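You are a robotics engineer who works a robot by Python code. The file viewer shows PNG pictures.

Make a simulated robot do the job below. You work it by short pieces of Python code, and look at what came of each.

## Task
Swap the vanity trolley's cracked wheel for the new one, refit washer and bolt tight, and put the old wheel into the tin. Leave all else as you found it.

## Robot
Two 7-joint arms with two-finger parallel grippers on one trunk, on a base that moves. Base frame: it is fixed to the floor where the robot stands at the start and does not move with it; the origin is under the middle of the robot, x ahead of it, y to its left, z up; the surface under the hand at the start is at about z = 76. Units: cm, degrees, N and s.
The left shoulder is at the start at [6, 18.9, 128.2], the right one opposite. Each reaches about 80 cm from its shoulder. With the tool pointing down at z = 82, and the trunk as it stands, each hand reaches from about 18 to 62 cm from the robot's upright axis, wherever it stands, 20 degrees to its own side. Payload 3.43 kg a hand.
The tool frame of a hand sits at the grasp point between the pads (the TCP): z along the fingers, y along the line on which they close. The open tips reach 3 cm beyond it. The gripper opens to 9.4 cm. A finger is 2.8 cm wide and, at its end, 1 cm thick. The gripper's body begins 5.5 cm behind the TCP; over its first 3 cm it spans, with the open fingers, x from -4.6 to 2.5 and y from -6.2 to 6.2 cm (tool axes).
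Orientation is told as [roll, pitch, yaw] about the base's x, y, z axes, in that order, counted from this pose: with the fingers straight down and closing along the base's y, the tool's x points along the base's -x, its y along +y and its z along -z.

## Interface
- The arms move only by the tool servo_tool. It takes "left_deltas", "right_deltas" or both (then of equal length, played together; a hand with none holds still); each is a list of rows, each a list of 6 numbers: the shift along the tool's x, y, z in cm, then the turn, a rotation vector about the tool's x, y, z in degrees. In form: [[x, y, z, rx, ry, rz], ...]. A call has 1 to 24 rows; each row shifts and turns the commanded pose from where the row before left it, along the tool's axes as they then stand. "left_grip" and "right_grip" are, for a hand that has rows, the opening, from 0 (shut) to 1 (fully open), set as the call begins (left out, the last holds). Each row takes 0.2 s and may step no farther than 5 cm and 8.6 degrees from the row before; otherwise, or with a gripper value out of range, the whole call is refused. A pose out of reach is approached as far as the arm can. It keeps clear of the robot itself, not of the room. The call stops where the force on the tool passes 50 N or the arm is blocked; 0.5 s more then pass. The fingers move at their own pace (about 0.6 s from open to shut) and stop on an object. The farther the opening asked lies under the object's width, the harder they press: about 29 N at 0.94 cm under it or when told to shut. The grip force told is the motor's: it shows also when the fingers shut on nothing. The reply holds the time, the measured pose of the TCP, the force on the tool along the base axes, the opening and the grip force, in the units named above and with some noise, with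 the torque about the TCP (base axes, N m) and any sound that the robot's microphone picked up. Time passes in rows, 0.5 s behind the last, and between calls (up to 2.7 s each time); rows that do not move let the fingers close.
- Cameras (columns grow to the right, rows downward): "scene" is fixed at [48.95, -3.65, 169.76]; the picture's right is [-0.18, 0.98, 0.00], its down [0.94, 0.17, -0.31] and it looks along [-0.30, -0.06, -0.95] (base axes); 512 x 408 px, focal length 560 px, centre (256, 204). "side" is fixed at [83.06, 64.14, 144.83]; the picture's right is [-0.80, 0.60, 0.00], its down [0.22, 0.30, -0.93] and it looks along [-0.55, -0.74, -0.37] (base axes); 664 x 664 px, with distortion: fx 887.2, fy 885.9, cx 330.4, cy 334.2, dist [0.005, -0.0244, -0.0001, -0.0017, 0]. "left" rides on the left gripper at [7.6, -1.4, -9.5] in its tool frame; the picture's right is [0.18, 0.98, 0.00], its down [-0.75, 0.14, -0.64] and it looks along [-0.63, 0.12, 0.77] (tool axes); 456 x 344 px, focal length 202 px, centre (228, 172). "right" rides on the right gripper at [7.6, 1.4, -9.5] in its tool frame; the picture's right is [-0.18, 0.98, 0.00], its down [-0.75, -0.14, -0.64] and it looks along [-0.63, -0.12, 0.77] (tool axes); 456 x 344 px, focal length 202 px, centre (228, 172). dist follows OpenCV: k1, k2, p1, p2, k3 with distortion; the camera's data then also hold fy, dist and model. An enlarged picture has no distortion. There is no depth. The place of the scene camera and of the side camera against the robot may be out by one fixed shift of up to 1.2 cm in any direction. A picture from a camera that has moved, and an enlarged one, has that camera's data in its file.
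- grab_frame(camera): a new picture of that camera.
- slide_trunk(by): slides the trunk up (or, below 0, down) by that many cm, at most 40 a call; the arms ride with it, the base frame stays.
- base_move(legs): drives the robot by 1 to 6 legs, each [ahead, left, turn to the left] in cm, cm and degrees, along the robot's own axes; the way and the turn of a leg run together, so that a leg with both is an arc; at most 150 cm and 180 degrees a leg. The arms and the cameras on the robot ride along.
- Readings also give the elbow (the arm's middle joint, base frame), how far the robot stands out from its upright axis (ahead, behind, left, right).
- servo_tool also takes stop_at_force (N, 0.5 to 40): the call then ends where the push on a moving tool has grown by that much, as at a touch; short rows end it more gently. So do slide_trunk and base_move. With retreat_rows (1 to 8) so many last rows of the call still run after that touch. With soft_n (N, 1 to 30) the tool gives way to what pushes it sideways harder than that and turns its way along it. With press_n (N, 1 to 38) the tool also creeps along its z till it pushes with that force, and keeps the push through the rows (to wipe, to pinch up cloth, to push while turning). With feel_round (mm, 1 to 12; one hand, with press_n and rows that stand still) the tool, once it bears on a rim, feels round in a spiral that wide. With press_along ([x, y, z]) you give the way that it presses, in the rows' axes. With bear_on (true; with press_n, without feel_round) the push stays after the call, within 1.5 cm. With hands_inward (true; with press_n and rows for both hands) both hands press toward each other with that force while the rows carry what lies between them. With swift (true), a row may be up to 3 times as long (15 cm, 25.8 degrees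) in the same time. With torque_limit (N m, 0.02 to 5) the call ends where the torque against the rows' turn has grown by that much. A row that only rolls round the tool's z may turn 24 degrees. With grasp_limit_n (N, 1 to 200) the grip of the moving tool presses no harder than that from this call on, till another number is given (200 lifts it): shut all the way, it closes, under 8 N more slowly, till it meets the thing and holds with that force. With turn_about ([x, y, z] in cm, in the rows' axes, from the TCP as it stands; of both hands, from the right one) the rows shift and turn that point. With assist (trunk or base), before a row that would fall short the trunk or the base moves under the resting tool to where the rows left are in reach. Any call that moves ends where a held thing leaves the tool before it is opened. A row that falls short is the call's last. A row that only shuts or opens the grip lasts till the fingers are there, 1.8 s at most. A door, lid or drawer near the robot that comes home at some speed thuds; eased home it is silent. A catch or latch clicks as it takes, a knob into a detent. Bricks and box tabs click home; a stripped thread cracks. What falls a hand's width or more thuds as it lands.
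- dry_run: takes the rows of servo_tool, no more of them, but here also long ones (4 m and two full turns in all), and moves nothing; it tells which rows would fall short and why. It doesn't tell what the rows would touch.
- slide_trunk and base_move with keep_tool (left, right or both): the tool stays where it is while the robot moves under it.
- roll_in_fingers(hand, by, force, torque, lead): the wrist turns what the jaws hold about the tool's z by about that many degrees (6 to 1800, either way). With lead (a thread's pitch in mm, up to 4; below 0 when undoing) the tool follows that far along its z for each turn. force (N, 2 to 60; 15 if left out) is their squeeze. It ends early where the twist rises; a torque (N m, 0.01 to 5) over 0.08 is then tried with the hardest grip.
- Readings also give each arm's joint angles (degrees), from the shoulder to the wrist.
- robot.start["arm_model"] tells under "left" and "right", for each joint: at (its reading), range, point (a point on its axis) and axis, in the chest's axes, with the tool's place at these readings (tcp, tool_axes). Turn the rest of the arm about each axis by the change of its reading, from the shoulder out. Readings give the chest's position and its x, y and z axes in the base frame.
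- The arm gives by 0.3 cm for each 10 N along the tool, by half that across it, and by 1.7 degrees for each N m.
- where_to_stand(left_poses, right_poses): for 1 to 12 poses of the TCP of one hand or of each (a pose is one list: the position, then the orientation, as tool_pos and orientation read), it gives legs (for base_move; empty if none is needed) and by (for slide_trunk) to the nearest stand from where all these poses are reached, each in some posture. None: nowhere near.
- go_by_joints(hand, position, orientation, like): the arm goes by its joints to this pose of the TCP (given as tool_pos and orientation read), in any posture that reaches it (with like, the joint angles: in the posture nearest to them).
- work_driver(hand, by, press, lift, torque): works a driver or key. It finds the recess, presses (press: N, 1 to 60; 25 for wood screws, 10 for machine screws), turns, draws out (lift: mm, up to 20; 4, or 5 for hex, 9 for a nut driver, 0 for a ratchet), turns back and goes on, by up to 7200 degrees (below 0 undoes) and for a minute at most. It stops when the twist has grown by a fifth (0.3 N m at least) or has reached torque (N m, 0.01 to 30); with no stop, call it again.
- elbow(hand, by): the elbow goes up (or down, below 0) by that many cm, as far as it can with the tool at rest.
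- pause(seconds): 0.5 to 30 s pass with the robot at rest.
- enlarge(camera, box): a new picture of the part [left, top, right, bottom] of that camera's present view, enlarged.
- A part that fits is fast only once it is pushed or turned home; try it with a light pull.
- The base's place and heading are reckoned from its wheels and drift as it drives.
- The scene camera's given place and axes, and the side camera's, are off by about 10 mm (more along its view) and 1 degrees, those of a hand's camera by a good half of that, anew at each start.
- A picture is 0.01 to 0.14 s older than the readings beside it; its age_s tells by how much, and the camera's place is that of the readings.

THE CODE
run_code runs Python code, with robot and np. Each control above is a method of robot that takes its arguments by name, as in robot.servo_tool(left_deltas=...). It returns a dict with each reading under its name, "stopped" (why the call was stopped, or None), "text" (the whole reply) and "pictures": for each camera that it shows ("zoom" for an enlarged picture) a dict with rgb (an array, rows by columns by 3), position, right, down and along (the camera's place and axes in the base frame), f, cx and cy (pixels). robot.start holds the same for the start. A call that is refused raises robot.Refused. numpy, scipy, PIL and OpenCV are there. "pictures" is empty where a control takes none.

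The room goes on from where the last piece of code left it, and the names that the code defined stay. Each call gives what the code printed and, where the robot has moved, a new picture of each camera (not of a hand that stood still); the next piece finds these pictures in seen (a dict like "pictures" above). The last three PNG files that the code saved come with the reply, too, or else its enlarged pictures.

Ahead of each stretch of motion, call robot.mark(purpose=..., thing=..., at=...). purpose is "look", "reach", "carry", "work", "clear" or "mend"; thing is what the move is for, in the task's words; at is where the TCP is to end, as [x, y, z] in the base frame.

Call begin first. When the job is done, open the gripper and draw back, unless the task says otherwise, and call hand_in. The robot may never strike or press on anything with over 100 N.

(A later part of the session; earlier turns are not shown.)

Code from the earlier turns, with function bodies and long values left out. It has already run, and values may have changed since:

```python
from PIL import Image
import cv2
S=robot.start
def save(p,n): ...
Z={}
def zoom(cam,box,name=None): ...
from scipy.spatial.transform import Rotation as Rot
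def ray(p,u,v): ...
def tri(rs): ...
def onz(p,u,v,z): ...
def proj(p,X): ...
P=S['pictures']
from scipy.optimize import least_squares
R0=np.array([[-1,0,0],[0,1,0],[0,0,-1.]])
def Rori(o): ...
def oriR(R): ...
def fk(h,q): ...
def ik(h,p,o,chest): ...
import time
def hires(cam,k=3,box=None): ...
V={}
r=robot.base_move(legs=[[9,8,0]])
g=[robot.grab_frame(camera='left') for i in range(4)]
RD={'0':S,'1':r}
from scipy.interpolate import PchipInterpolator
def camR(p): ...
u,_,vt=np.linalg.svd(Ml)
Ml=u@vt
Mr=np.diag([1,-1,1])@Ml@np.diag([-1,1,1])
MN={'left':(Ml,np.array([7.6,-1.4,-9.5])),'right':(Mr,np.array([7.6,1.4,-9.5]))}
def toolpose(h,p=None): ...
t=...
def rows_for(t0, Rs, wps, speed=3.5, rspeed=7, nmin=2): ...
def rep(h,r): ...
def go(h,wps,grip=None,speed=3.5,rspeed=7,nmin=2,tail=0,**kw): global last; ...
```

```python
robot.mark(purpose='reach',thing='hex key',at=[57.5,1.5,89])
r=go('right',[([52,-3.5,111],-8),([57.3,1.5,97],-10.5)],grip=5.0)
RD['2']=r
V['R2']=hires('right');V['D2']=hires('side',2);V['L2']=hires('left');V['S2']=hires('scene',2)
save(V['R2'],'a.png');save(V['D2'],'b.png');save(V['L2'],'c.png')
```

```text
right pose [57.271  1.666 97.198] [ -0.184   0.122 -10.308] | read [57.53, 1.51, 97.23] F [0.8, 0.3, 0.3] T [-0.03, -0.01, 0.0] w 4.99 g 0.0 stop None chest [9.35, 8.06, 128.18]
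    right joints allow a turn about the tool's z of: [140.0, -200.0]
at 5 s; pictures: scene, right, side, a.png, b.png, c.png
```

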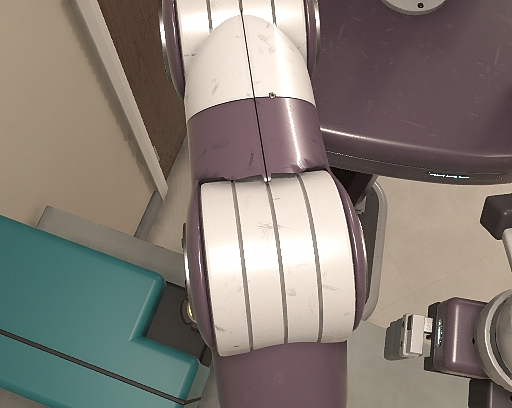

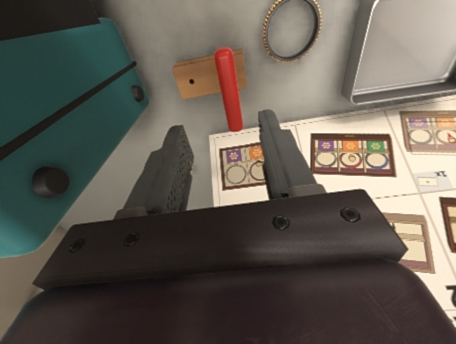

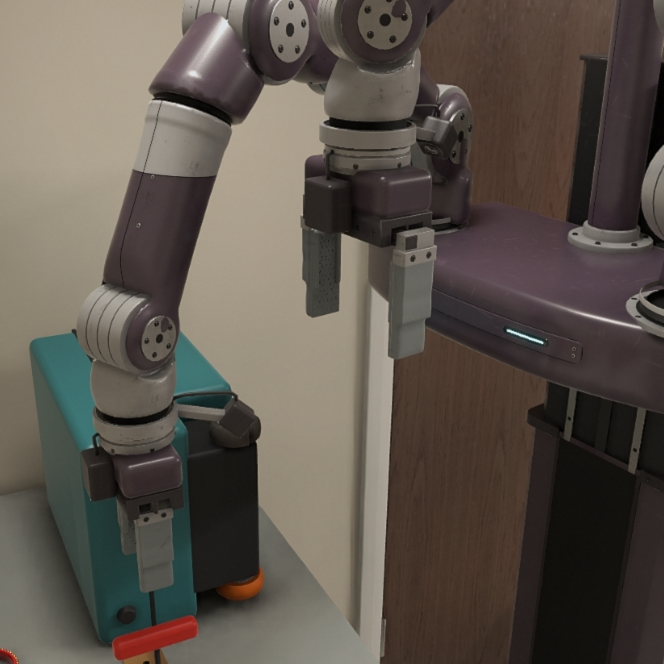

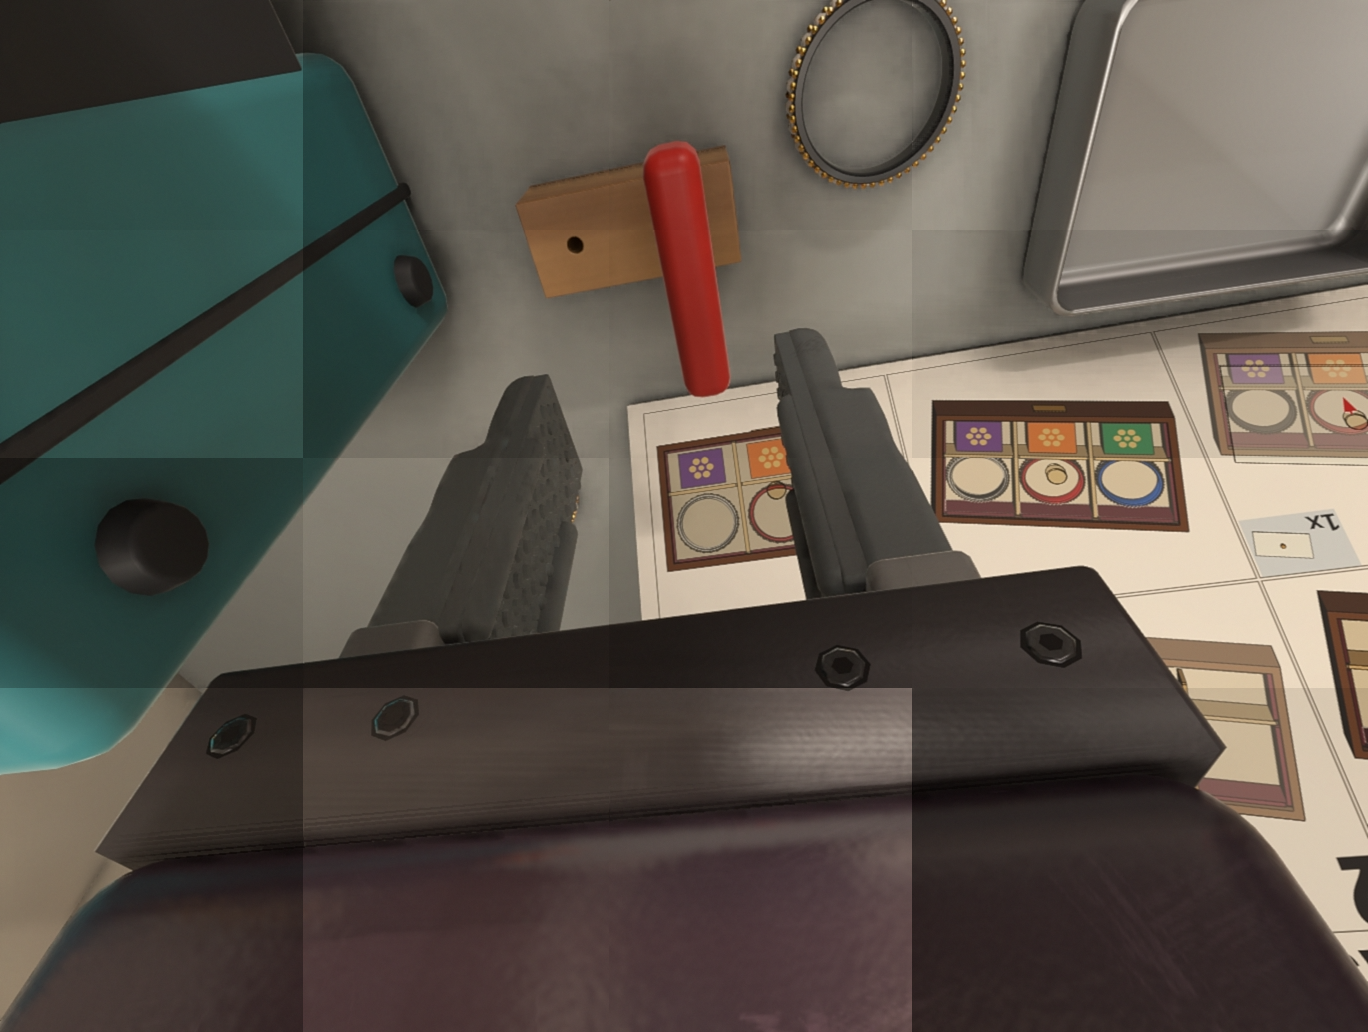

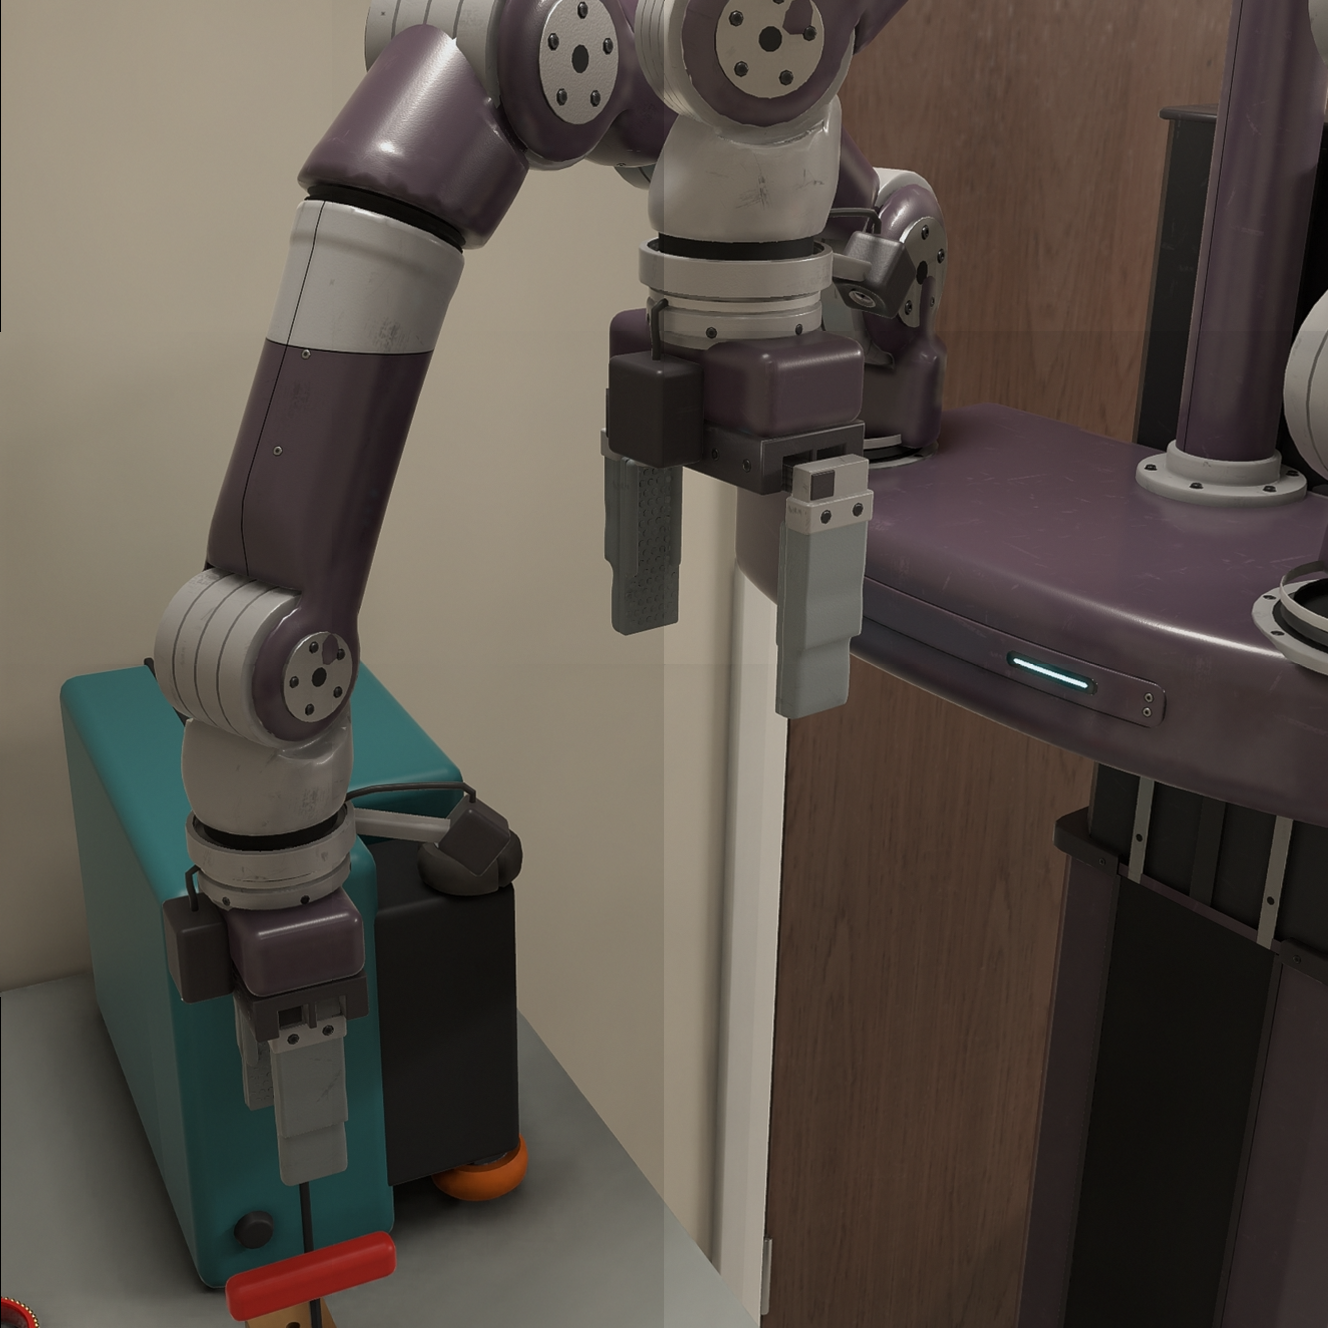

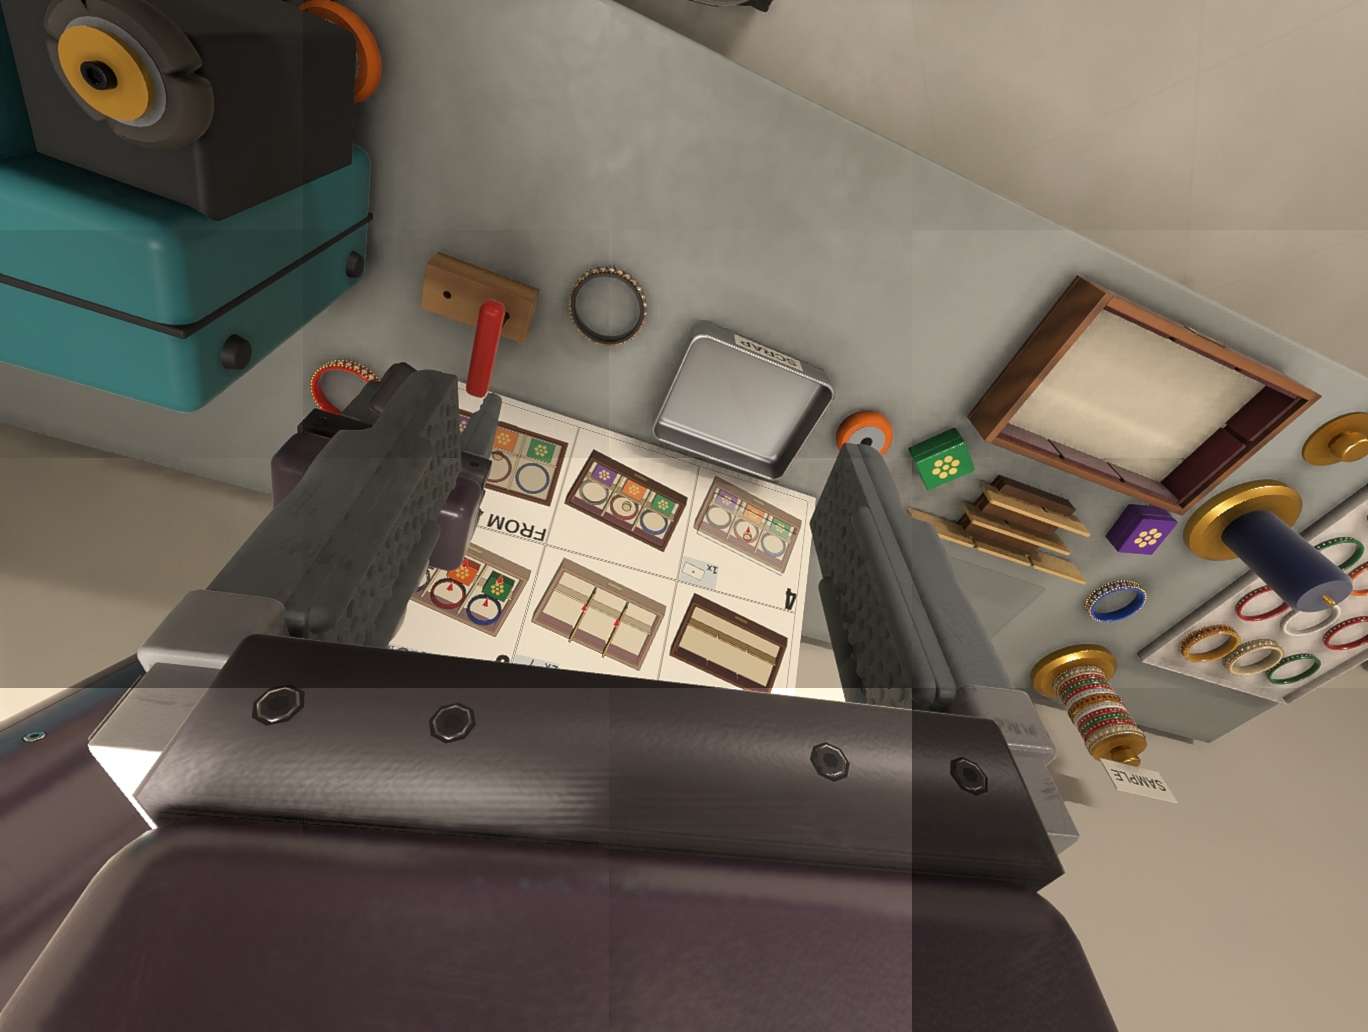

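```python
t,R=toolpose('left',V['L2']);print(t,oriR(R),r['left_tool_pos'],r['left_orientation'])
CAM={'L':'left','R':'right','S':'scene','D':'side'}
OBS=[]  # (view, point name, normalised x,y, sigma(rad))
def add(view,name,u,v,pic=None,sig=1.0):
    p=pic or V[view];OBS.append((view,name,(u-p['cx'])/p['f'],(v-p['cy'])/p['f'],sig/p['f']))
def addm(name,sig=1.0,**kw):
    for k,(u,v) in kw.items(): add(k,name,u+.5,v+.5,sig=sig)
add('L0','bolt',202,210,Z['l_wheel'],1.5);add('R0','bolt',246.5,213.5,Z['r_wheel'],1.5);add('S0','bolt',242,170.5,Z['s_wheel'],1.5);add('D0','bolt',327.5,175.5,Z['d_wheel'],2)
addm('bolt',L1=(95,75),R1=(922,227),L2=(94,75))
addm('hole2',L0=(536.5,402.5),L1=(447.5,295),R2=(575,244.5),L2=(447.3,295));add('D0','hole2',338.5,656,Z['d_key'],3)
addm('b_fl',1.5,L0=(513,411),L1=(422,307),R2=(548,297));addm('b_nl',1.5,L0=(521,379),L1=(428,265),R2=(517,204))
addm('b_fr',1.5,L0=(600,439),L1=(526,342.5),R2=(740,261));addm('b_nr',1.5,L0=(611,407),L1=(535,301),R1=(1013,313),R2=(728,160))
addm('c_a',L0=(519,463),R2=(627,405));addm('c_b',L1=(815,496),R1=(1331,421),L2=(815,496))
addm('c_2p',L0=(665,549),L1=(605,475),R2=(978,436),L2=(605,475));addm('c_2o',L0=(694,564),L1=(634,490),R2=(1051,437),R1=(1125,479))
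addm('c_2g',L0=(722,578),L1=(663,505),R2=(1127,438),R1=(1165,485));addm('c_1p',L0=(542,510),R2=(701,467.5),L1=(467,427))
addm('c_3p',L0=(770,563),L1=(727,499),R1=(1231,456),R2=(1255,368));addm('c_3o',L1=(753,513),R1=(1270,459),R2=(1336,368))
addm('c_dot',L0=(745,635.5),L1=(693.5,571),R1=(1237,550.5),R2=(1283,546))
addm('green',L0=(973,542),L1=(945,467),L2=(945,467));addm('purple',L0=(1155,600),L1=(1148,538),L2=(1148,538))
for vw,pts in (('L1',[(277.5,704),(452,722.5),(829.5,761.5),(968.5,776)]),('R1',[(231,735.5),(394.5,717.5),(842.5,667),(1050.5,644)])):
    for (nm,sy),(u,v) in zip([('s2',-1),('s1',-1),('s1',1),('s2',1)],pts): add(vw,('g',vw,nm,1,sy),u+.5,v+.5)
for vw,pts in (('L1',[(134,795),(1064,873)]),('R1',[(96,851),(1225,746)])):
    for sy,(u,v) in zip([-1,1],pts): add(vw,('g',vw,'rail',1,sy),u+.5,v+.5,sig=2)
for vw,sx,sy,u,v in [('L1',1,-1,457,375),('L1',1,1,845,444),('R1',1,-1,457,390),('R1',1,1,877,317),('R2',1,-1,548,375),('R2',1,1,774,334),('L1',-1,-1,461,472),('L1',-1,1,810,522),('R1',-1,-1,500,482),('R1',-1,1,875,424),('R2',-1,-1,582,468)]:
    add(vw,('g',vw,'tip',sx,sy),u+.5,v+.5,sig=2.5)
for vw,hv,sx,u,v in [('D1','L1',-1,825.5,516),('D1','L1',1,857,509.5),('D1','R1',-1,427,457),('D1','R1',1,452.5,453),('D2','R2',-1,293,1039),('D2','R2',1,328,1029.5)]:
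    add(vw,('g',hv,'fs',sx,1),u+.5,v+.5)
for vw,hv,sx,u,v in [('D1','L1',-1,625,635),('D1','L1',1,678,623),('D1','R1',-1,327,548),('D1','R1',1,368,541)]:
    add(vw,('g',hv,'tip',sx,-1),u+.5,v+.5,sig=2)
G0={'s1':([2,2.4,-6.3],[1,1,1]),'s2':([2,4.4,-6.3],[1,1,1]),'rail':([2,5.2,-7],[1,1,1]),'tip':([1.25,0,3],[.3,.05,.08]),'fs':([.7,1.5,-4.5],[1,1,1])}
FING={'tip','fs'}
from scipy.sparse import lil_matrix
def rv(a): return Rot.from_rotvec(np.radians(a)).as_matrix()
def viewpose0(v):
    h=CAM[v[0]];t,R=toolpose(h,V[v]);rd=RD[v[1:]]
    t2=np.array(rd[h+'_tool_pos']);R2=Rori(rd[h+'_orientation'])
    return (t+t2)/2,Rot.from_matrix([R,R2]).mean().as_matrix()
def BA(verbose=True):
    global SOL,IDX,VP,COV
    views=sorted({o[0] for o in OBS if o[0][0] in 'LR'}|{o[1][1] for o in OBS if isinstance(o[1],tuple)})
    VP={v:viewpose0(v) for v in views}
    IDX={};x0=[];sg=[]
    def reg(n,v,s): IDX[n]=slice(len(x0),len(x0)+len(v));x0.extend(v);sg.extend(s)
    for c in 'LR': reg(c,[0]*6,[.4]*3+[.5]*3)
    for c in 'SD': reg(c,[0]*6,[1.]*3+[.8]*3)
    reg('base',[0]*3,[.3,.3,.3]);reg('tz',[76.1],[.4]);reg('bz',[79],[3])
    for v in views: reg(v,[0]*6,[.07]*3+[.08]*3)
    for g,(a,s) in G0.items(): reg('g'+g,a,s)
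    names=sorted({o[1] for o in OBS if isinstance(o[1],str)})
    for n in names:
        rs=[]
        for o in OBS:
            if o[1]==n:
                p=V[o[0]];d=camR(p)@np.array([o[2],o[3],1]);rs.append((p['position'],d/np.linalg.norm(d)))
        reg('p'+n,list(tri(rs)[0]),[50]*3)
    x0=np.array(x0,float);sg=np.array(sg)
    def f(x):
        T={v:tool_of(v,x) for v in views};C={v:cam_of(v,x) for v in {o[0] for o in OBS}};res=[]
        for v,n,a,b,s in OBS:
            if isinstance(n,str): X=x[IDX['p'+n]]
            else:
                _,hv,g,sx,sy=n;q=x[IDX['g'+g]].copy()
                if g in FING: q[1]+=RD[hv[1:]][CAM[hv[0]]+'_gripper_width']/2
                X=T[hv][0]+T[hv][1]@(q*[sx,sy,1])
            d=C[v][1].T@(X-C[v][0]);res+=[(d[0]/d[2]-a)/s,(d[1]/d[2]-b)/s]
        ex=[(x[IDX['p'+n]][2]-x[IDX['tz']][0])/.02 for n in names if n.startswith('c_')]
        ex+=[(x[IDX['p'+n]][2]-x[IDX['bz']][0])/.03 for n in names if n.startswith(('b_','hole'))]
        ex+=list((x[IDX['gs1']]-x[IDX['gs2']])[[0,2]]/.005)
        return np.r_[res,ex,(x-x0)/sg]
    s=least_squares(f,x0,loss='soft_l1',f_scale=2);SOL=s.x;COV=np.linalg.inv(s.jac.T@s.jac);sd=np.sqrt(np.diag(COV))
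    e=s.fun[:2*len(OBS)].reshape(-1,2);print('rms',np.sqrt((e**2).mean()),[(o[:2],np.round(k,1)) for o,k in zip(OBS,e) if abs(k).max()>2])
    for n in IDX:
        if verbose is True or n in verbose:
            if not n.startswith('pc_'): print(n,SOL[IDX[n]],'+-',np.round(sd[IDX[n]],2))
def tool_of(v,x=None):
    x=SOL if x is None else x
    t,R=VP[v] if v in VP else viewpose0(v)
    if v in IDX: d=x[IDX[v]];t=t+d[:3];R=rv(d[3:])@R
    if v[1:]=='0': b=x[IDX['base']];Q=rv([0,0,b[2]]);t=Q@t+[b[0],b[1],0];R=Q@R
    return t,R
def mount(c,x=None):
    x=SOL if x is None else x
    d=x[IDX[c]];M,m=MN[CAM[c]];return m+d[:3],rv(d[3:])@M
def cam_of(v,x=None):
    x=SOL if x is None else x
    if v[0] in 'SD':
        d=x[IDX[v[0]]];p=P[CAM[v[0]]];return p['position']+d[:3],rv(d[3:])@camR(p)
    t,R=tool_of(v,x);m,M=mount(v[0],x);return t+R@m,R@M
def cal(v,pic=None,intool=False):
    p=dict(pic or V[v]);t,R=mount(v[0]) if intool else cam_of(v)
    p.update(position=t,right=R[:,0],down=R[:,1],along=R[:,2]);return p
BA()
```

```text
[ 43.697  14.456 121.335] [-0.01   0.113 -0.242] [43.63, 14.55, 121.38] [0.0, 0.1, -0.1]
rms 4.228884110113566 [(('L0', 'c_a'), array([3.9, 5.4])), (('L1', 'c_b'), array([-2.7,  0.4])), (('R1', 'c_b'), array([29.2, -0.5])), (('L2', 'c_b'), array([-2.4,  0.6])), (('L0', 'c_2o'), array([-0.8, -2.5])), (('L1', 'c_2o'), array([3.7, 0.3])), (('R1', 'c_2o'), array([-2.2, -0.4])), (('L0', 'c_2g'), array([-0.9, -3.5])), (('L1', 'c_2g'), array([6.6, 0.9])), (('R1', 'c_2g'), array([-4. , -0.2])), (('L0', 'c_3p'), array([-0.3,  4.6])), (('L1', 'c_3p'), array([-4.4, -1.5])), (('R1', 'c_3o'), array([0.4, 3.2])), (('L0', 'c_dot'), array([24.5,  3.1])), (('L1', 'c_dot'), array([34.5, 11.8])), (('R1', 'c_dot'), array([-12.3,   0.1])), (('R2', 'c_dot'), array([ -1.4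, -14.3]))]
L [ 0.997  0.575 -0.465  0.096  0.853 -0.409] +- [0.07 0.02 0.11 0.08 0.17 0.11]
R [-0.608  0.207 -0.056 -0.16   0.173 -0.048] +- [0.07 0.03 0.11 0.09 0.22 0.12]
S [-0.125  1.044 -0.082  0.807  0.089 -0.09 ] +- [0.71 0.84 1.   0.69 0.58 0.8 ]
D [ 1.995  0.623  0.014  0.957  0.422 -0.322] +- [0.28 0.24 0.28 0.13 0.21 0.15]
base [0.062 0.045 0.03 ] +- [0.08 0.12 0.12]
tz [79.965] +- [0.27]
bz [78.996] +- [0.18]
L0 [-0.008 -0.015  0.012  0.027 -0.022 -0.006] +- [0.06 0.06 0.06 0.08 0.07 0.08]
L1 [ 0.024 -0.037 -0.007 -0.048 -0.017  0.013] +- [0.05 0.06 0.05 0.07 0.07 0.06]
L2 [-0.064 -0.012  0.014  0.028  0.032 -0.016] +- [0.06 0.06 0.06 0.07 0.07 0.06]
R0 [ 0.012  0.018  0.02   0.014 -0.008 -0.001] +- [0.06 0.07 0.07 0.08 0.08 0.08]
R1 [ 0.008  0.018 -0.     0.073  0.001 -0.106] +- [0.06 0.06 0.06 0.08 0.07 0.09]
R2 [ 0.016  0.019 -0.069 -0.123  0.054  0.098] +- [0.06 0.06 0.07 0.1  0.08 0.09]
gs1 [ 2.236  2.189 -6.214] +- [0.09 0.03 0.11]
gs2 [ 2.236  3.989 -6.213] +- [0.09 0.06 0.11]
grail [ 2.187  4.755 -7.236] +- [0.09 0.07 0.11]
gtip [1.342 0.054 3.054] +- [0.02 0.03 0.08]
gfs [ 0.753  1.656 -4.803] +- [0.02 0.11 0.11]
pb_fl [57.933 -4.94  78.995] +- [0.12 0.1  0.18]
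pb_fr [59.532  3.792 78.994] +- [0.13 0.09 0.18]
pb_nl [54.097 -4.232 79.   ] +- [0.12 0.1  0.18]
pb_nr [55.648  4.471 78.991] +- [0.12 0.08 0.18]
pbolt [ 41.084  -9.735 100.599] +- [0.06 0.06 0.11]
pgreen [64.779 47.15  79.43 ] +- [0.64 0.72 1.05]
phole2 [56.391 -2.733 79.002] +- [0.11 0.09 0.17]
ppurple [70.32  75.704 78.28 ] +- [1.08 1.86 1.56]
at 5 s; pictures: none, as the robot has not moved
```

```python
OBS=[(o[0],('k_'+o[1][2:] if isinstance(o[1],str) and o[1].startswith('c_') else o[1]))+o[2:] for o in OBS]
BA()
Z['r2_key']=hires('right',6,[190,40,266,140]);Z['l2_key']=hires('left',6,[125,80,201,140])
save(Z['r2_key'],'a.png');save(Z['l2_key'],'b.png')
```

```text
rms 0.7392580844124315 [(('L0', 'k_2g'), array([-3.8, -2.6])), (('L0', 'k_3p'), array([2.6, 4.9])), (('R1', 'k_3o'), array([-0.3,  3.4]))]
L [ 1.064  0.597 -0.464  0.123  0.633 -0.367] +- [0.07 0.02 0.11 0.07 0.16 0.11]
R [-0.492  0.157 -0.05  -0.245 -0.317 -0.211] +- [0.06 0.03 0.1  0.08 0.2  0.11]
S [-0.107  1.039 -0.083  0.803  0.075 -0.088] +- [0.7  0.83 1.   0.68 0.58 0.8 ]
D [ 1.678  0.433  0.155  0.971  0.153 -0.288] +- [0.28 0.24 0.28 0.13 0.21 0.15]
base [ 0.049  0.063 -0.061] +- [0.08 0.12 0.12]
tz [76.1] +- [0.4]
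bz [79.157] +- [0.17]
L0 [ 0.009  0.015  0.012  0.062 -0.001 -0.002] +- [0.06 0.06 0.06 0.08 0.07 0.08]
L1 [ 0.035 -0.036 -0.009 -0.071 -0.012  0.004] +- [0.05 0.06 0.05 0.07 0.07 0.06]
L2 [-0.063 -0.009  0.023  0.018  0.024 -0.012] +- [0.06 0.06 0.06 0.07 0.07 0.06]
R0 [-0.007 -0.011 -0.012 -0.008  0.005  0.   ] +- [0.06 0.06 0.07 0.08 0.08 0.08]
R1 [-0.     0.031 -0.042 -0.002  0.011 -0.047] +- [0.06 0.06 0.06 0.07 0.07 0.07]
R2 [ 0.015  0.004  0.027 -0.043 -0.013  0.072] +- [0.06 0.06 0.06 0.08 0.08 0.08]
gs1 [ 2.398  2.151 -6.301] +- [0.09 0.03 0.11]
gs2 [ 2.398  3.921 -6.3  ] +- [0.09 0.06 0.11]
grail [ 2.341  4.687 -7.3  ] +- [0.09 0.07 0.1 ]
gtip [1.346 0.055 3.023] +- [0.02 0.03 0.08]
gfs [ 0.749  1.676 -4.843] +- [0.02 0.11 0.11]
pb_fl [58.073 -4.948 79.155] +- [0.12 0.1  0.17]
pb_fr [59.664  3.785 79.154] +- [0.13 0.09 0.17]
pb_nl [54.236 -4.236 79.159] +- [0.11 0.09 0.17]
pb_nr [55.778  4.468 79.153] +- [0.11 0.08 0.17]
pbolt [ 41.125  -9.741 100.639] +- [0.06 0.06 0.11]
pgreen [64.737 46.862 79.896] +- [0.62 0.69 1.01]
phole2 [56.513 -2.739 79.164] +- [0.11 0.08 0.17]
pk_1p [69.22  -1.454 79.759] +- [0.53 0.19 0.76]
pk_2g [73.544 19.07  81.818] +- [0.25 0.16 0.3 ]
pk_2o [72.673 15.841 81.212] +- [0.23 0.13 0.29]
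pk_2p [71.708 12.576 80.686] +- [0.26 0.11 0.33]
pk_3o [74.002 28.88  80.311] +- [0.25 0.21 0.3 ]
pk_3p [73.055 25.647 79.808] +- [0.25 0.21 0.32]
pk_a [65.815 -4.636 76.574] +- [0.35 0.19 0.62]
pk_b [73.191 36.255 76.64 ] +- [0.26 0.22 0.33]
pk_dot [77.158 22.793 87.285] +- [0.24 0.15 0.24]
ppurple [69.972 74.695 79.186] +- [1.04 1.77 1.48]
at 5 s; pictures: a.png, b.png
```

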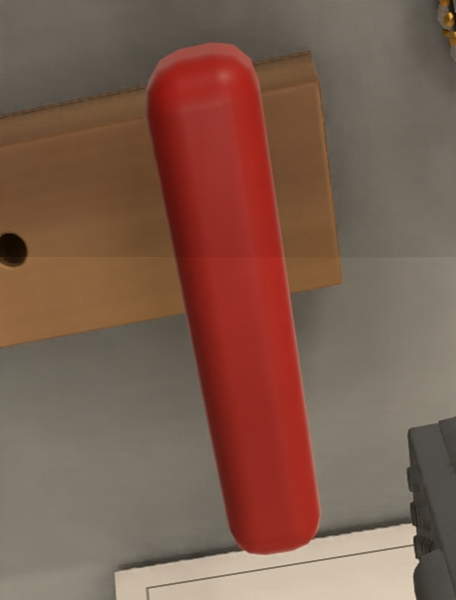

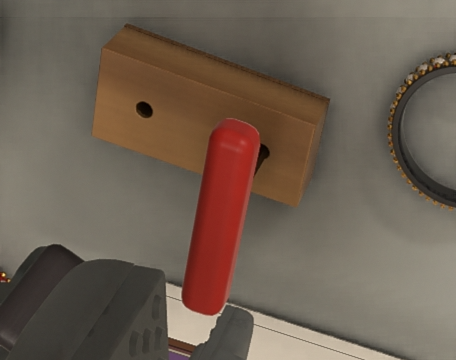

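```python
def redmask(p):
    a=p['rgb'].astype(float);m=((a[...,0]>2.0*a[...,1])&(a[...,0]>1.8*a[...,2])&(a[...,0]>50)&(a[...,2]>.6*a[...,1])).astype(np.uint8)
    m=cv2.morphologyEx(m,cv2.MORPH_OPEN,np.ones((3,3)));n,l,st,_=cv2.connectedComponentsWithStats(m);return l==1+np.argmax(st[1:,4])
def planes(p,m,n=48,angs=None):
    ys,xs=np.nonzero(m);pts=np.c_[xs+.5,ys+.5];out=[]
    for a in (np.linspace(0,2*np.pi,n,endpoint=False) if angs is None else np.radians(angs)):
        d=np.array([np.cos(a),np.sin(a)]);h=(pts@d).max()+.3-d@[p['cx'],p['cy']]
        N=d[0]*p['right']+d[1]*p['down']-h/p['f']*p['along'];N/=np.linalg.norm(N);out.append(np.r_[N,N@p['position']])
    return np.array(out)
PL=[(planes(cal(v,Z[n]),redmask(Z[n])),w) for v,n,w in (('R2','r2_key',1),('L2','l2_key',.5),('D2','d_key',.5),('L0','l_key',.4))]
def fb(x):
    R=Rot.from_euler('xyz',x[3:6],degrees=True).as_matrix()
    return np.concatenate([w*(p[:,:3]@x[:3]+np.abs(p[:,:3]@R)@(x[6:9]-x[9])+x[9]-p[:,3]) for p,w in PL]+[x[3:4]*.05])
s=least_squares(fb,[57.4,2.2,88,0,0,-10,4,.8,1,.5]);print(s.x,np.abs(s.fun).max(),s.fun.std())
print(onz(cal('L2',Z['l2_key']),262,152,79.16),onz(cal('R1'),982.5,338.5,79.16))
```

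```text
[ 57.412   2.184  86.406   0.162   0.101 -10.483   3.945   0.804   1.009
   0.559] 0.05975320402223616 0.015247446321385678
[57.419  2.161 79.16 ] [57.482  2.33  79.16 ]
at 5 s; pictures: none, as the robot has not moved
```

```python
CMD={'right':(tool_of('R2')[0],Rori([0,0,-10.42])),'left':((tool_of('L1')[0]+tool_of('L2')[0])/2,Rori([0,0.05,-.2]))}
print(CMD['right'][0],oriR(tool_of('R2')[1]),CMD['left'][0])
def asR(o): return Rori([0,0,o]) if np.ndim(o)==0 else Rori(o) if np.ndim(o)==1 else o
def meas(h,r=None):
    r=r or last;t,R=toolpose(h)
    return (t+np.array(r[h+'_tool_pos']))/2,Rot.from_matrix([R,Rori(r[h+'_orientation'])]).mean().as_matrix()
def rep(h,r):
    t,R=meas(h,r)
    print(h,'meas',np.round(t,2),np.round(oriR(R),2),'cmd',np.round(CMD[h][0],2),'F',r[h+'_contact_force'],'T',r[h+'_torque'],'w',r[h+'_gripper_width'],'g',r[h+'_grip_force'],'stop',r['stopped'],'chest z',r['chest position'][2],'q',r[h+'_joint angles'])
    for l in r['text'].split('\n'):
        if not l.startswith(('time','left_','right_','trunk','robot x','stands','chest')): print('   ',l)
def go(h,wps,grip=None,speed=3.5,rspeed=7,nmin=2,tail=0,head=0,**kw):
    global last
    t0,Rs=CMD[h];wps=[(np.array(p,float),asR(o)) for p,o in wps]
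    a={h+'_deltas':[[0]*6]*head+rows_for(t0,Rs,wps,speed,rspeed,nmin)+[[0]*6]*tail}
    if grip is not None: a[h+'_grip']=grip/9.4
    last=robot.servo_tool(**a,**kw);CMD[h]=wps[-1]
    if last['stopped'] or 'press_n' in kw or 'soft_n' in kw: CMD[h]=(meas(h)[0],wps[-1][1])
    rep(h,last);return last
def grip(h,w,n=1,**kw):
    global last
    last=robot.servo_tool(**{h+'_deltas':[[0]*6]*n,h+'_grip':w/9.4},**kw);rep(h,last);return last
KEY=np.array([57.41,2.19,86.0])
robot.mark(purpose='reach',thing='hex key',at=list(KEY))
go('right',[([57.41,2.19,91],-10.42),(KEY,-10.42)],speed=2.5)
r=grip('right',0)
RD['3']=r;V['R3']=hires('right')
Z['d_keyheld']=zoom('side',[100,554,210,664])
save(V['R3'],'a.png');save(Z['d_keyheld'],'b.png')
```

```text
[57.415  1.592 97.241] [ -0.132   0.091 -10.232] [ 43.572  14.484 121.392]
right meas [57.33  2.   85.84] [ -0.14   0.16 -10.26] cmd [57.41  2.19 86.  ] F [0.7, 0.1, -0.2] T [-0.04, 0.01, -0.01] w 4.99 g 0.1 stop None chest z 128.18 q [-17.3, 71.4, 16.2, 71.1, -0.4, 21.3, 27.8]
    right joints allow a turn about the tool's z of: [140.0, -200.0]
right meas [57.37  2.06 85.87] [  0.03   0.08 -10.59] cmd [57.41  2.19 86.  ] F [0.1, 2.1, -0.1] T [0.17, -0.03, 0.01] w 2.06 g 28.8 stop None chest z 128.18 q [-17.3, 71.3, 16.3, 71.2, 0.2, 21.2, 27.4]
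    right joints allow a turn about the tool's z of: [140.0, -200.0]
at 8 s; pictures: scene, right, side, a.png, b.png
```

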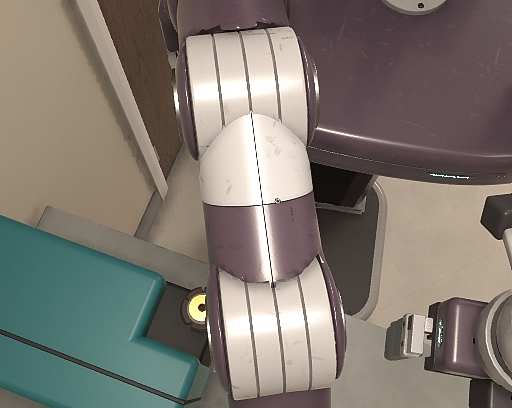

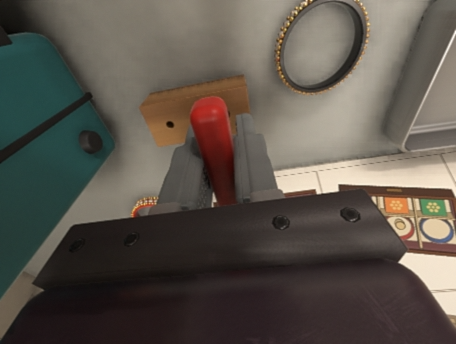

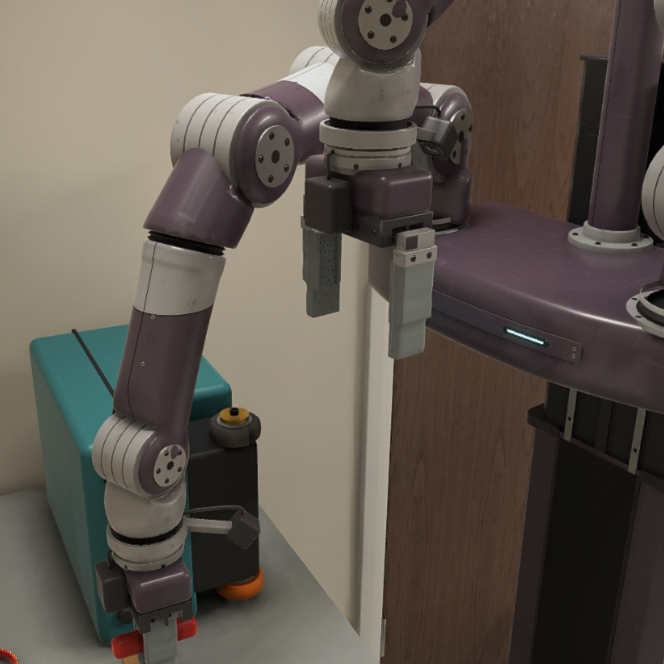

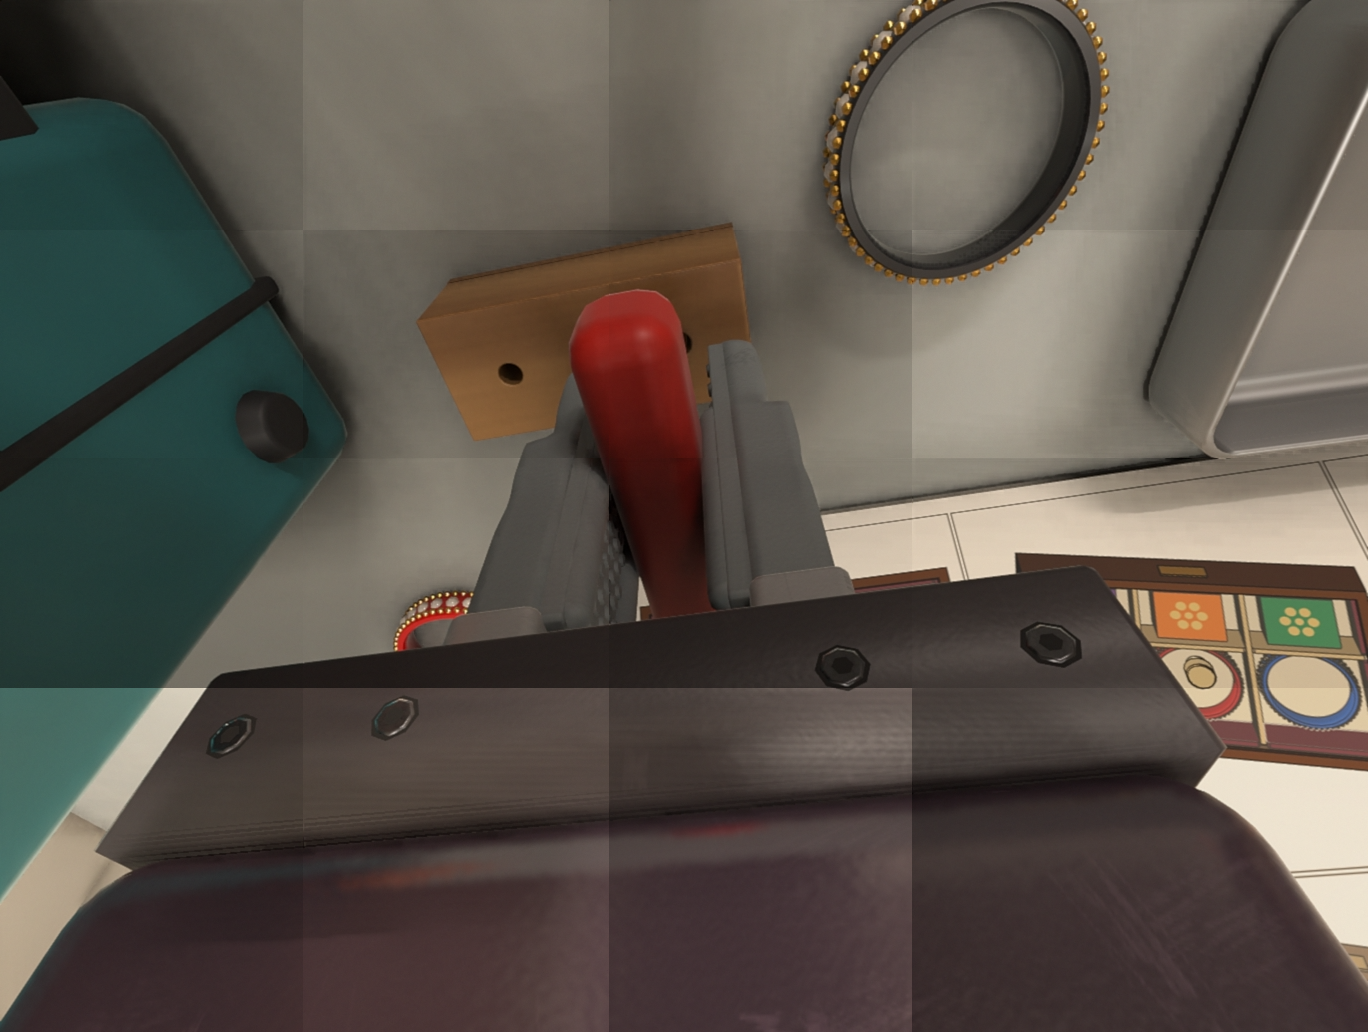

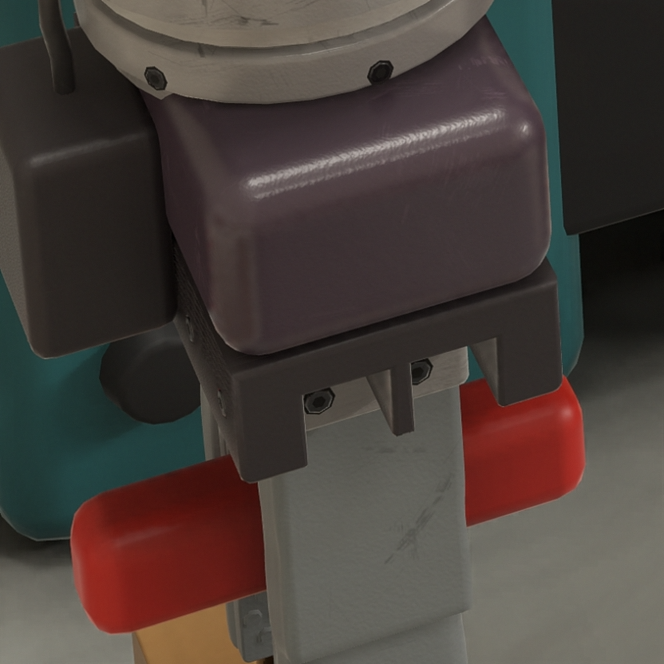

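```python
pt=cal('R3',intool=True)
for w in (1.4,1.6,2.06): print(w,proj(pt,[1.346,w/2+.055,3.02]),proj(pt,[1.346,-w/2-.055,3.02]))
Z['r3_key']=hires('right',6,[160,85,270,215]);Z['l3_key']=hires('left',6,[115,80,205,160])
save(Z['r3_key'],'a.png');save(Z['l3_key'],'b.png')
print(r['text'])
```

```text
1.4 [692.49  349.533] [625.902 361.185]
1.6 [696.96  348.751] [621.552 361.947]
2.06 [707.269 346.947] [611.573 363.693]
time: 7.9
left_tool_pos: [43.63, 14.59, 121.38]
left_orientation: [0.0, 0.1, -0.1]
left_contact_force: [-0.1, -0.1, 0.3]
left_mean force: [0.16, -0.06, 0.1]
left_torque: [0.01, 0.02, 0.0]
left_gripper_width: 9.38
left_grip_force: 0.2
left_joint angles: [-23.5, 8.2, 4.5, 122.1, 0.0, 45.2, 23.6]
left_elbow: [23.67, 23.35, 158.79]
right_tool_pos: [57.37, 2.11, 85.84]
right_orientation: [0.0, 0.1, -10.6]
right_contact_force: [0.1, 2.1, -0.1]
right_mean force: [0.26, 1.43, 0.28]
right_torque: [0.17, -0.03, 0.01]
right_gripper_width: 2.06
right_grip_force: 28.8
right_joint angles: [-17.3, 71.3, 16.3, 71.2, 0.2, 21.2, 27.4]
right_elbow: [44.74, -1.85, 130.47]
right joints allow a turn about the tool's z of: [140.0, -200.0]
trunk travel left (down, up): [-85.4, 13.6]
robot x, y, heading: [9.2, 8.3, -0.4]
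stands out: [53.2, 25.8, 27.6, 27.0]
chest position: [9.37, 8.1, 128.18]
chest axes: [[1.0, -0.0042, -0.0018], [0.0042, 1.0, -0.0004], [0.0018, 0.0004, 1.0]]
at 8 s; pictures: a.png, b.png
```

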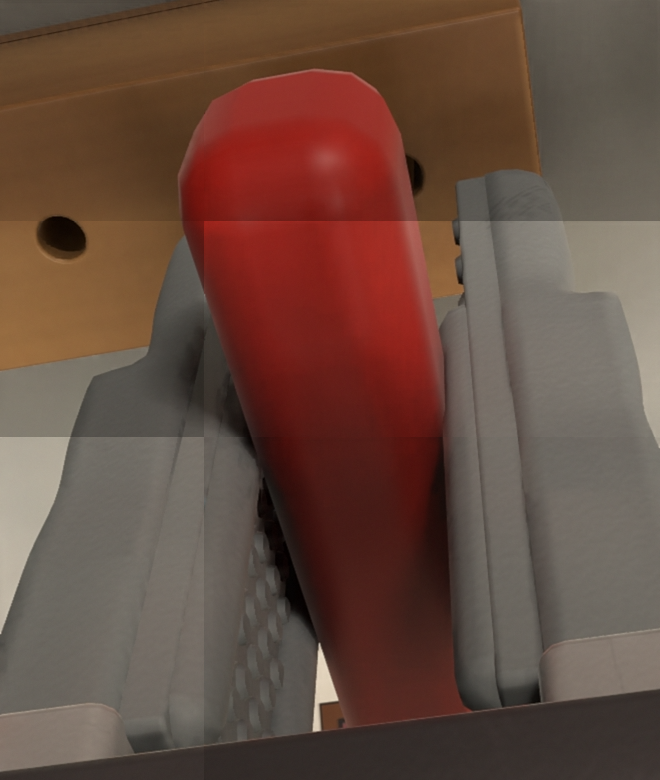

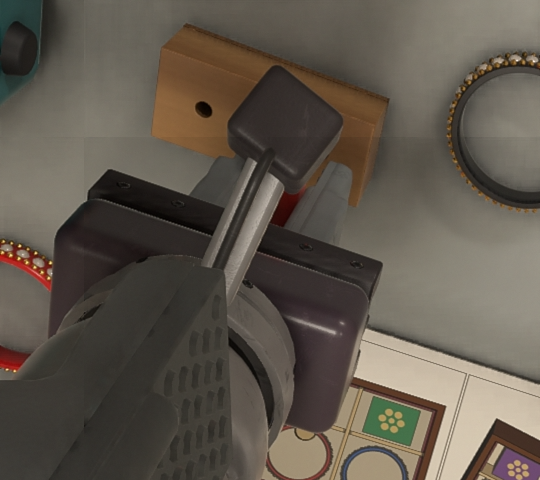

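```python
addm('hole2',R3=(510.5,373.5));addm('b_nl',1.5,R3=(417,321));addm('b_fl',1.5,R3=(475,440));addm('b_nr',1.5,R3=(740,258))
addm('k_2o',R3=(1188,615));addm('k_2g',R3=(1298.5,621))
add('R3',('g','R3','tip',1,1),708,346,sig=2)
add('D2',('g','R3','fs',-1,1),319,401,Z['d_keyheld'],2);add('D2',('g','R3','fs',1,1),419.5,371,Z['d_keyheld'],2)
OBS=[o for o in OBS if o[:2] not in (('L0','k_2g'),('L0','k_3p'),('R1','k_3o'))]
BA(['L','R','D','R3','pbolt','phole2'])
BOLT=SOL[IDX['pbolt']].copy()
robot.mark(purpose='carry',thing='hex key',at=[BOLT[0],BOLT[1],111.6])
r=go('right',[([57.41,2.19,91],-10.42),([56,1.5,104],-10.42),([49,-3,113],-10.42),([BOLT[0],BOLT[1],113],-10.42),([BOLT[0],BOLT[1],111.6],-10.42)],speed=2.8)
RD['4']=r;V['R4']=hires('right');V['L4']=hires('left')
Z['d4']=zoom('side',[180,340,290,450]);Z['l4']=hires('left',6,[0,0,76,57]);Z['r4']=hires('right',6,[170,70,270,160])
save(Z['d4'],'a.png');save(Z['l4'],'b.png');save(Z['r4'],'c.png')
```

```text
rms 0.45005310146148625 [(('L0', 'k_2o'), array([-2. , -1.5]))]
L [ 1.104  0.593 -0.481  0.11   0.546 -0.379] +- [0.06 0.02 0.1  0.07 0.12 0.1 ]
R [-0.455  0.159 -0.068 -0.243 -0.417 -0.208] +- [0.05 0.03 0.1  0.08 0.16 0.11]
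D [ 1.652  0.384  0.108  0.953  0.158 -0.286] +- [0.26 0.21 0.24 0.12 0.17 0.15]
R3 [-0.023 -0.011 -0.019  0.008 -0.001  0.027] +- [0.06 0.05 0.06 0.08 0.08 0.07]
pbolt [ 41.139  -9.733 100.661] +- [0.05 0.05 0.1 ]
phole2 [56.536 -2.697 79.253] +- [0.07 0.07 0.13]
right meas [ 41.05  -9.79 111.36] [ -0.07   0.14 -10.6 ] cmd [ 41.14  -9.73 111.6 ] F [-0.2, -0.2, 0.2] T [-0.03, 0.04, 0.02] w 2.05 g 28.6 stop None chest z 128.36 q [-2.7, 7.5, 23.1, 128.7, -0.1, 20.8, 13.1]
    right joints allow a turn about the tool's z of: [160.0, -180.0]
at 12 s; pictures: scene, right, side, a.png, b.png, c.png
```

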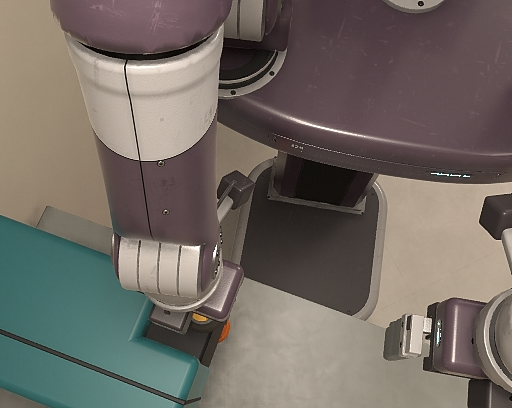

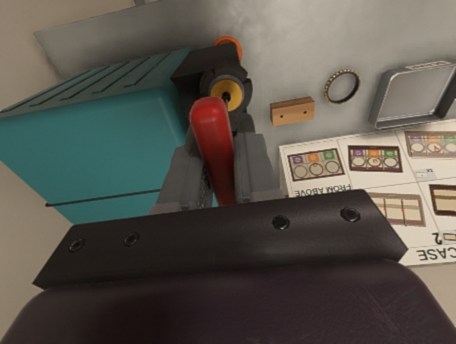

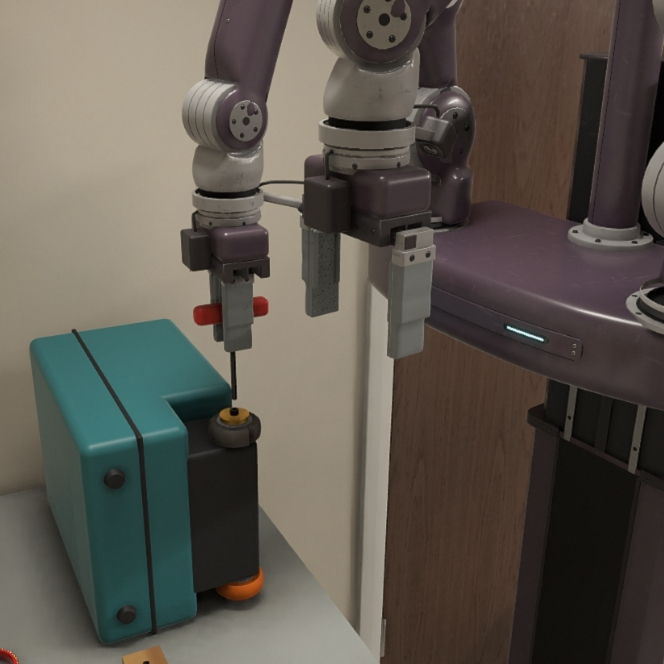

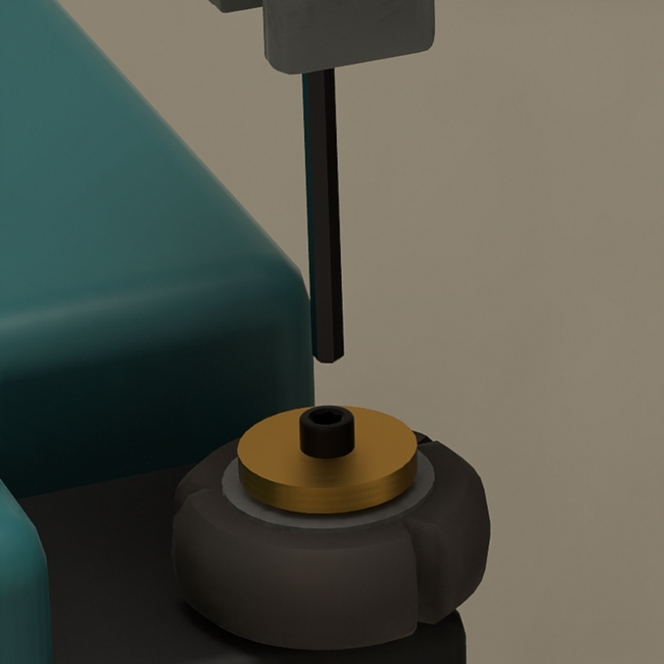

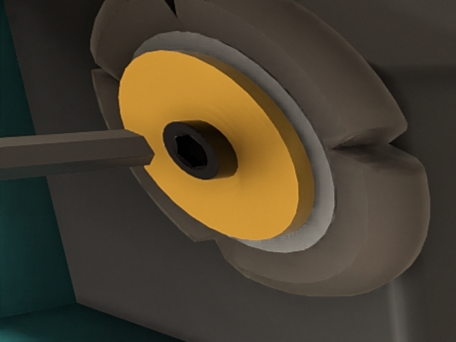

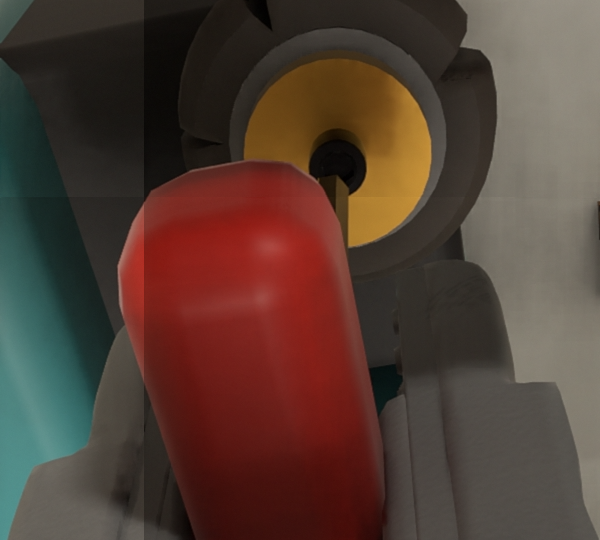

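```python
def crop(p,u,v,h=50,k=6,gain=1,gamma=1):
    a=Image.fromarray(p['rgb']).crop((int(u-h),int(v-h),int(u+h),int(v+h))).resize((2*h*k,2*h*k),Image.BICUBIC)
    return (255*np.clip(np.array(a)/255*gain,0,1)**gamma).astype(np.uint8)
def show(ims,n='a.png'): Image.fromarray(np.hstack(ims)).save(n)
def rel(items,ref):
    # items: (calibrated pic, (u,v) of point, (u,v) of ref); ref 3D point
    rs=[]
    for p,a,b in items:
        q=proj(p,ref)+np.array(a)-np.array(b);rs.append(ray(p,*q))
    x,e=tri(rs);return x-ref,e
it=[(cal('D2',Z['d4']),(328.5,357),(327,416)),(cal('L4',Z['l4']),(141,146),(190,150)),(cal('R4',Z['r4']),(334,188),(338,167))]
print(rel(it,BOLT),rel(it[:2],BOLT))
print([proj(p,BOLT) for p,_,_ in it])
show([crop(Z['s_wheel'],242,170,25,8,1.5),crop(Z['d4'],328,385,50,4,2.5),crop(Z['r4'],336,180,50,4,2.5)])
```

```text
(array([-0.103, -0.037,  1.143]), [0.01, 0.02, 0.01]) (array([-0.113, -0.071,  1.118]), [0.0, 0.0])
[array([327.7  , 417.547]), array([188.764, 147.454]), array([333.251, 165.402])]
at 12 s; pictures: a.png
```

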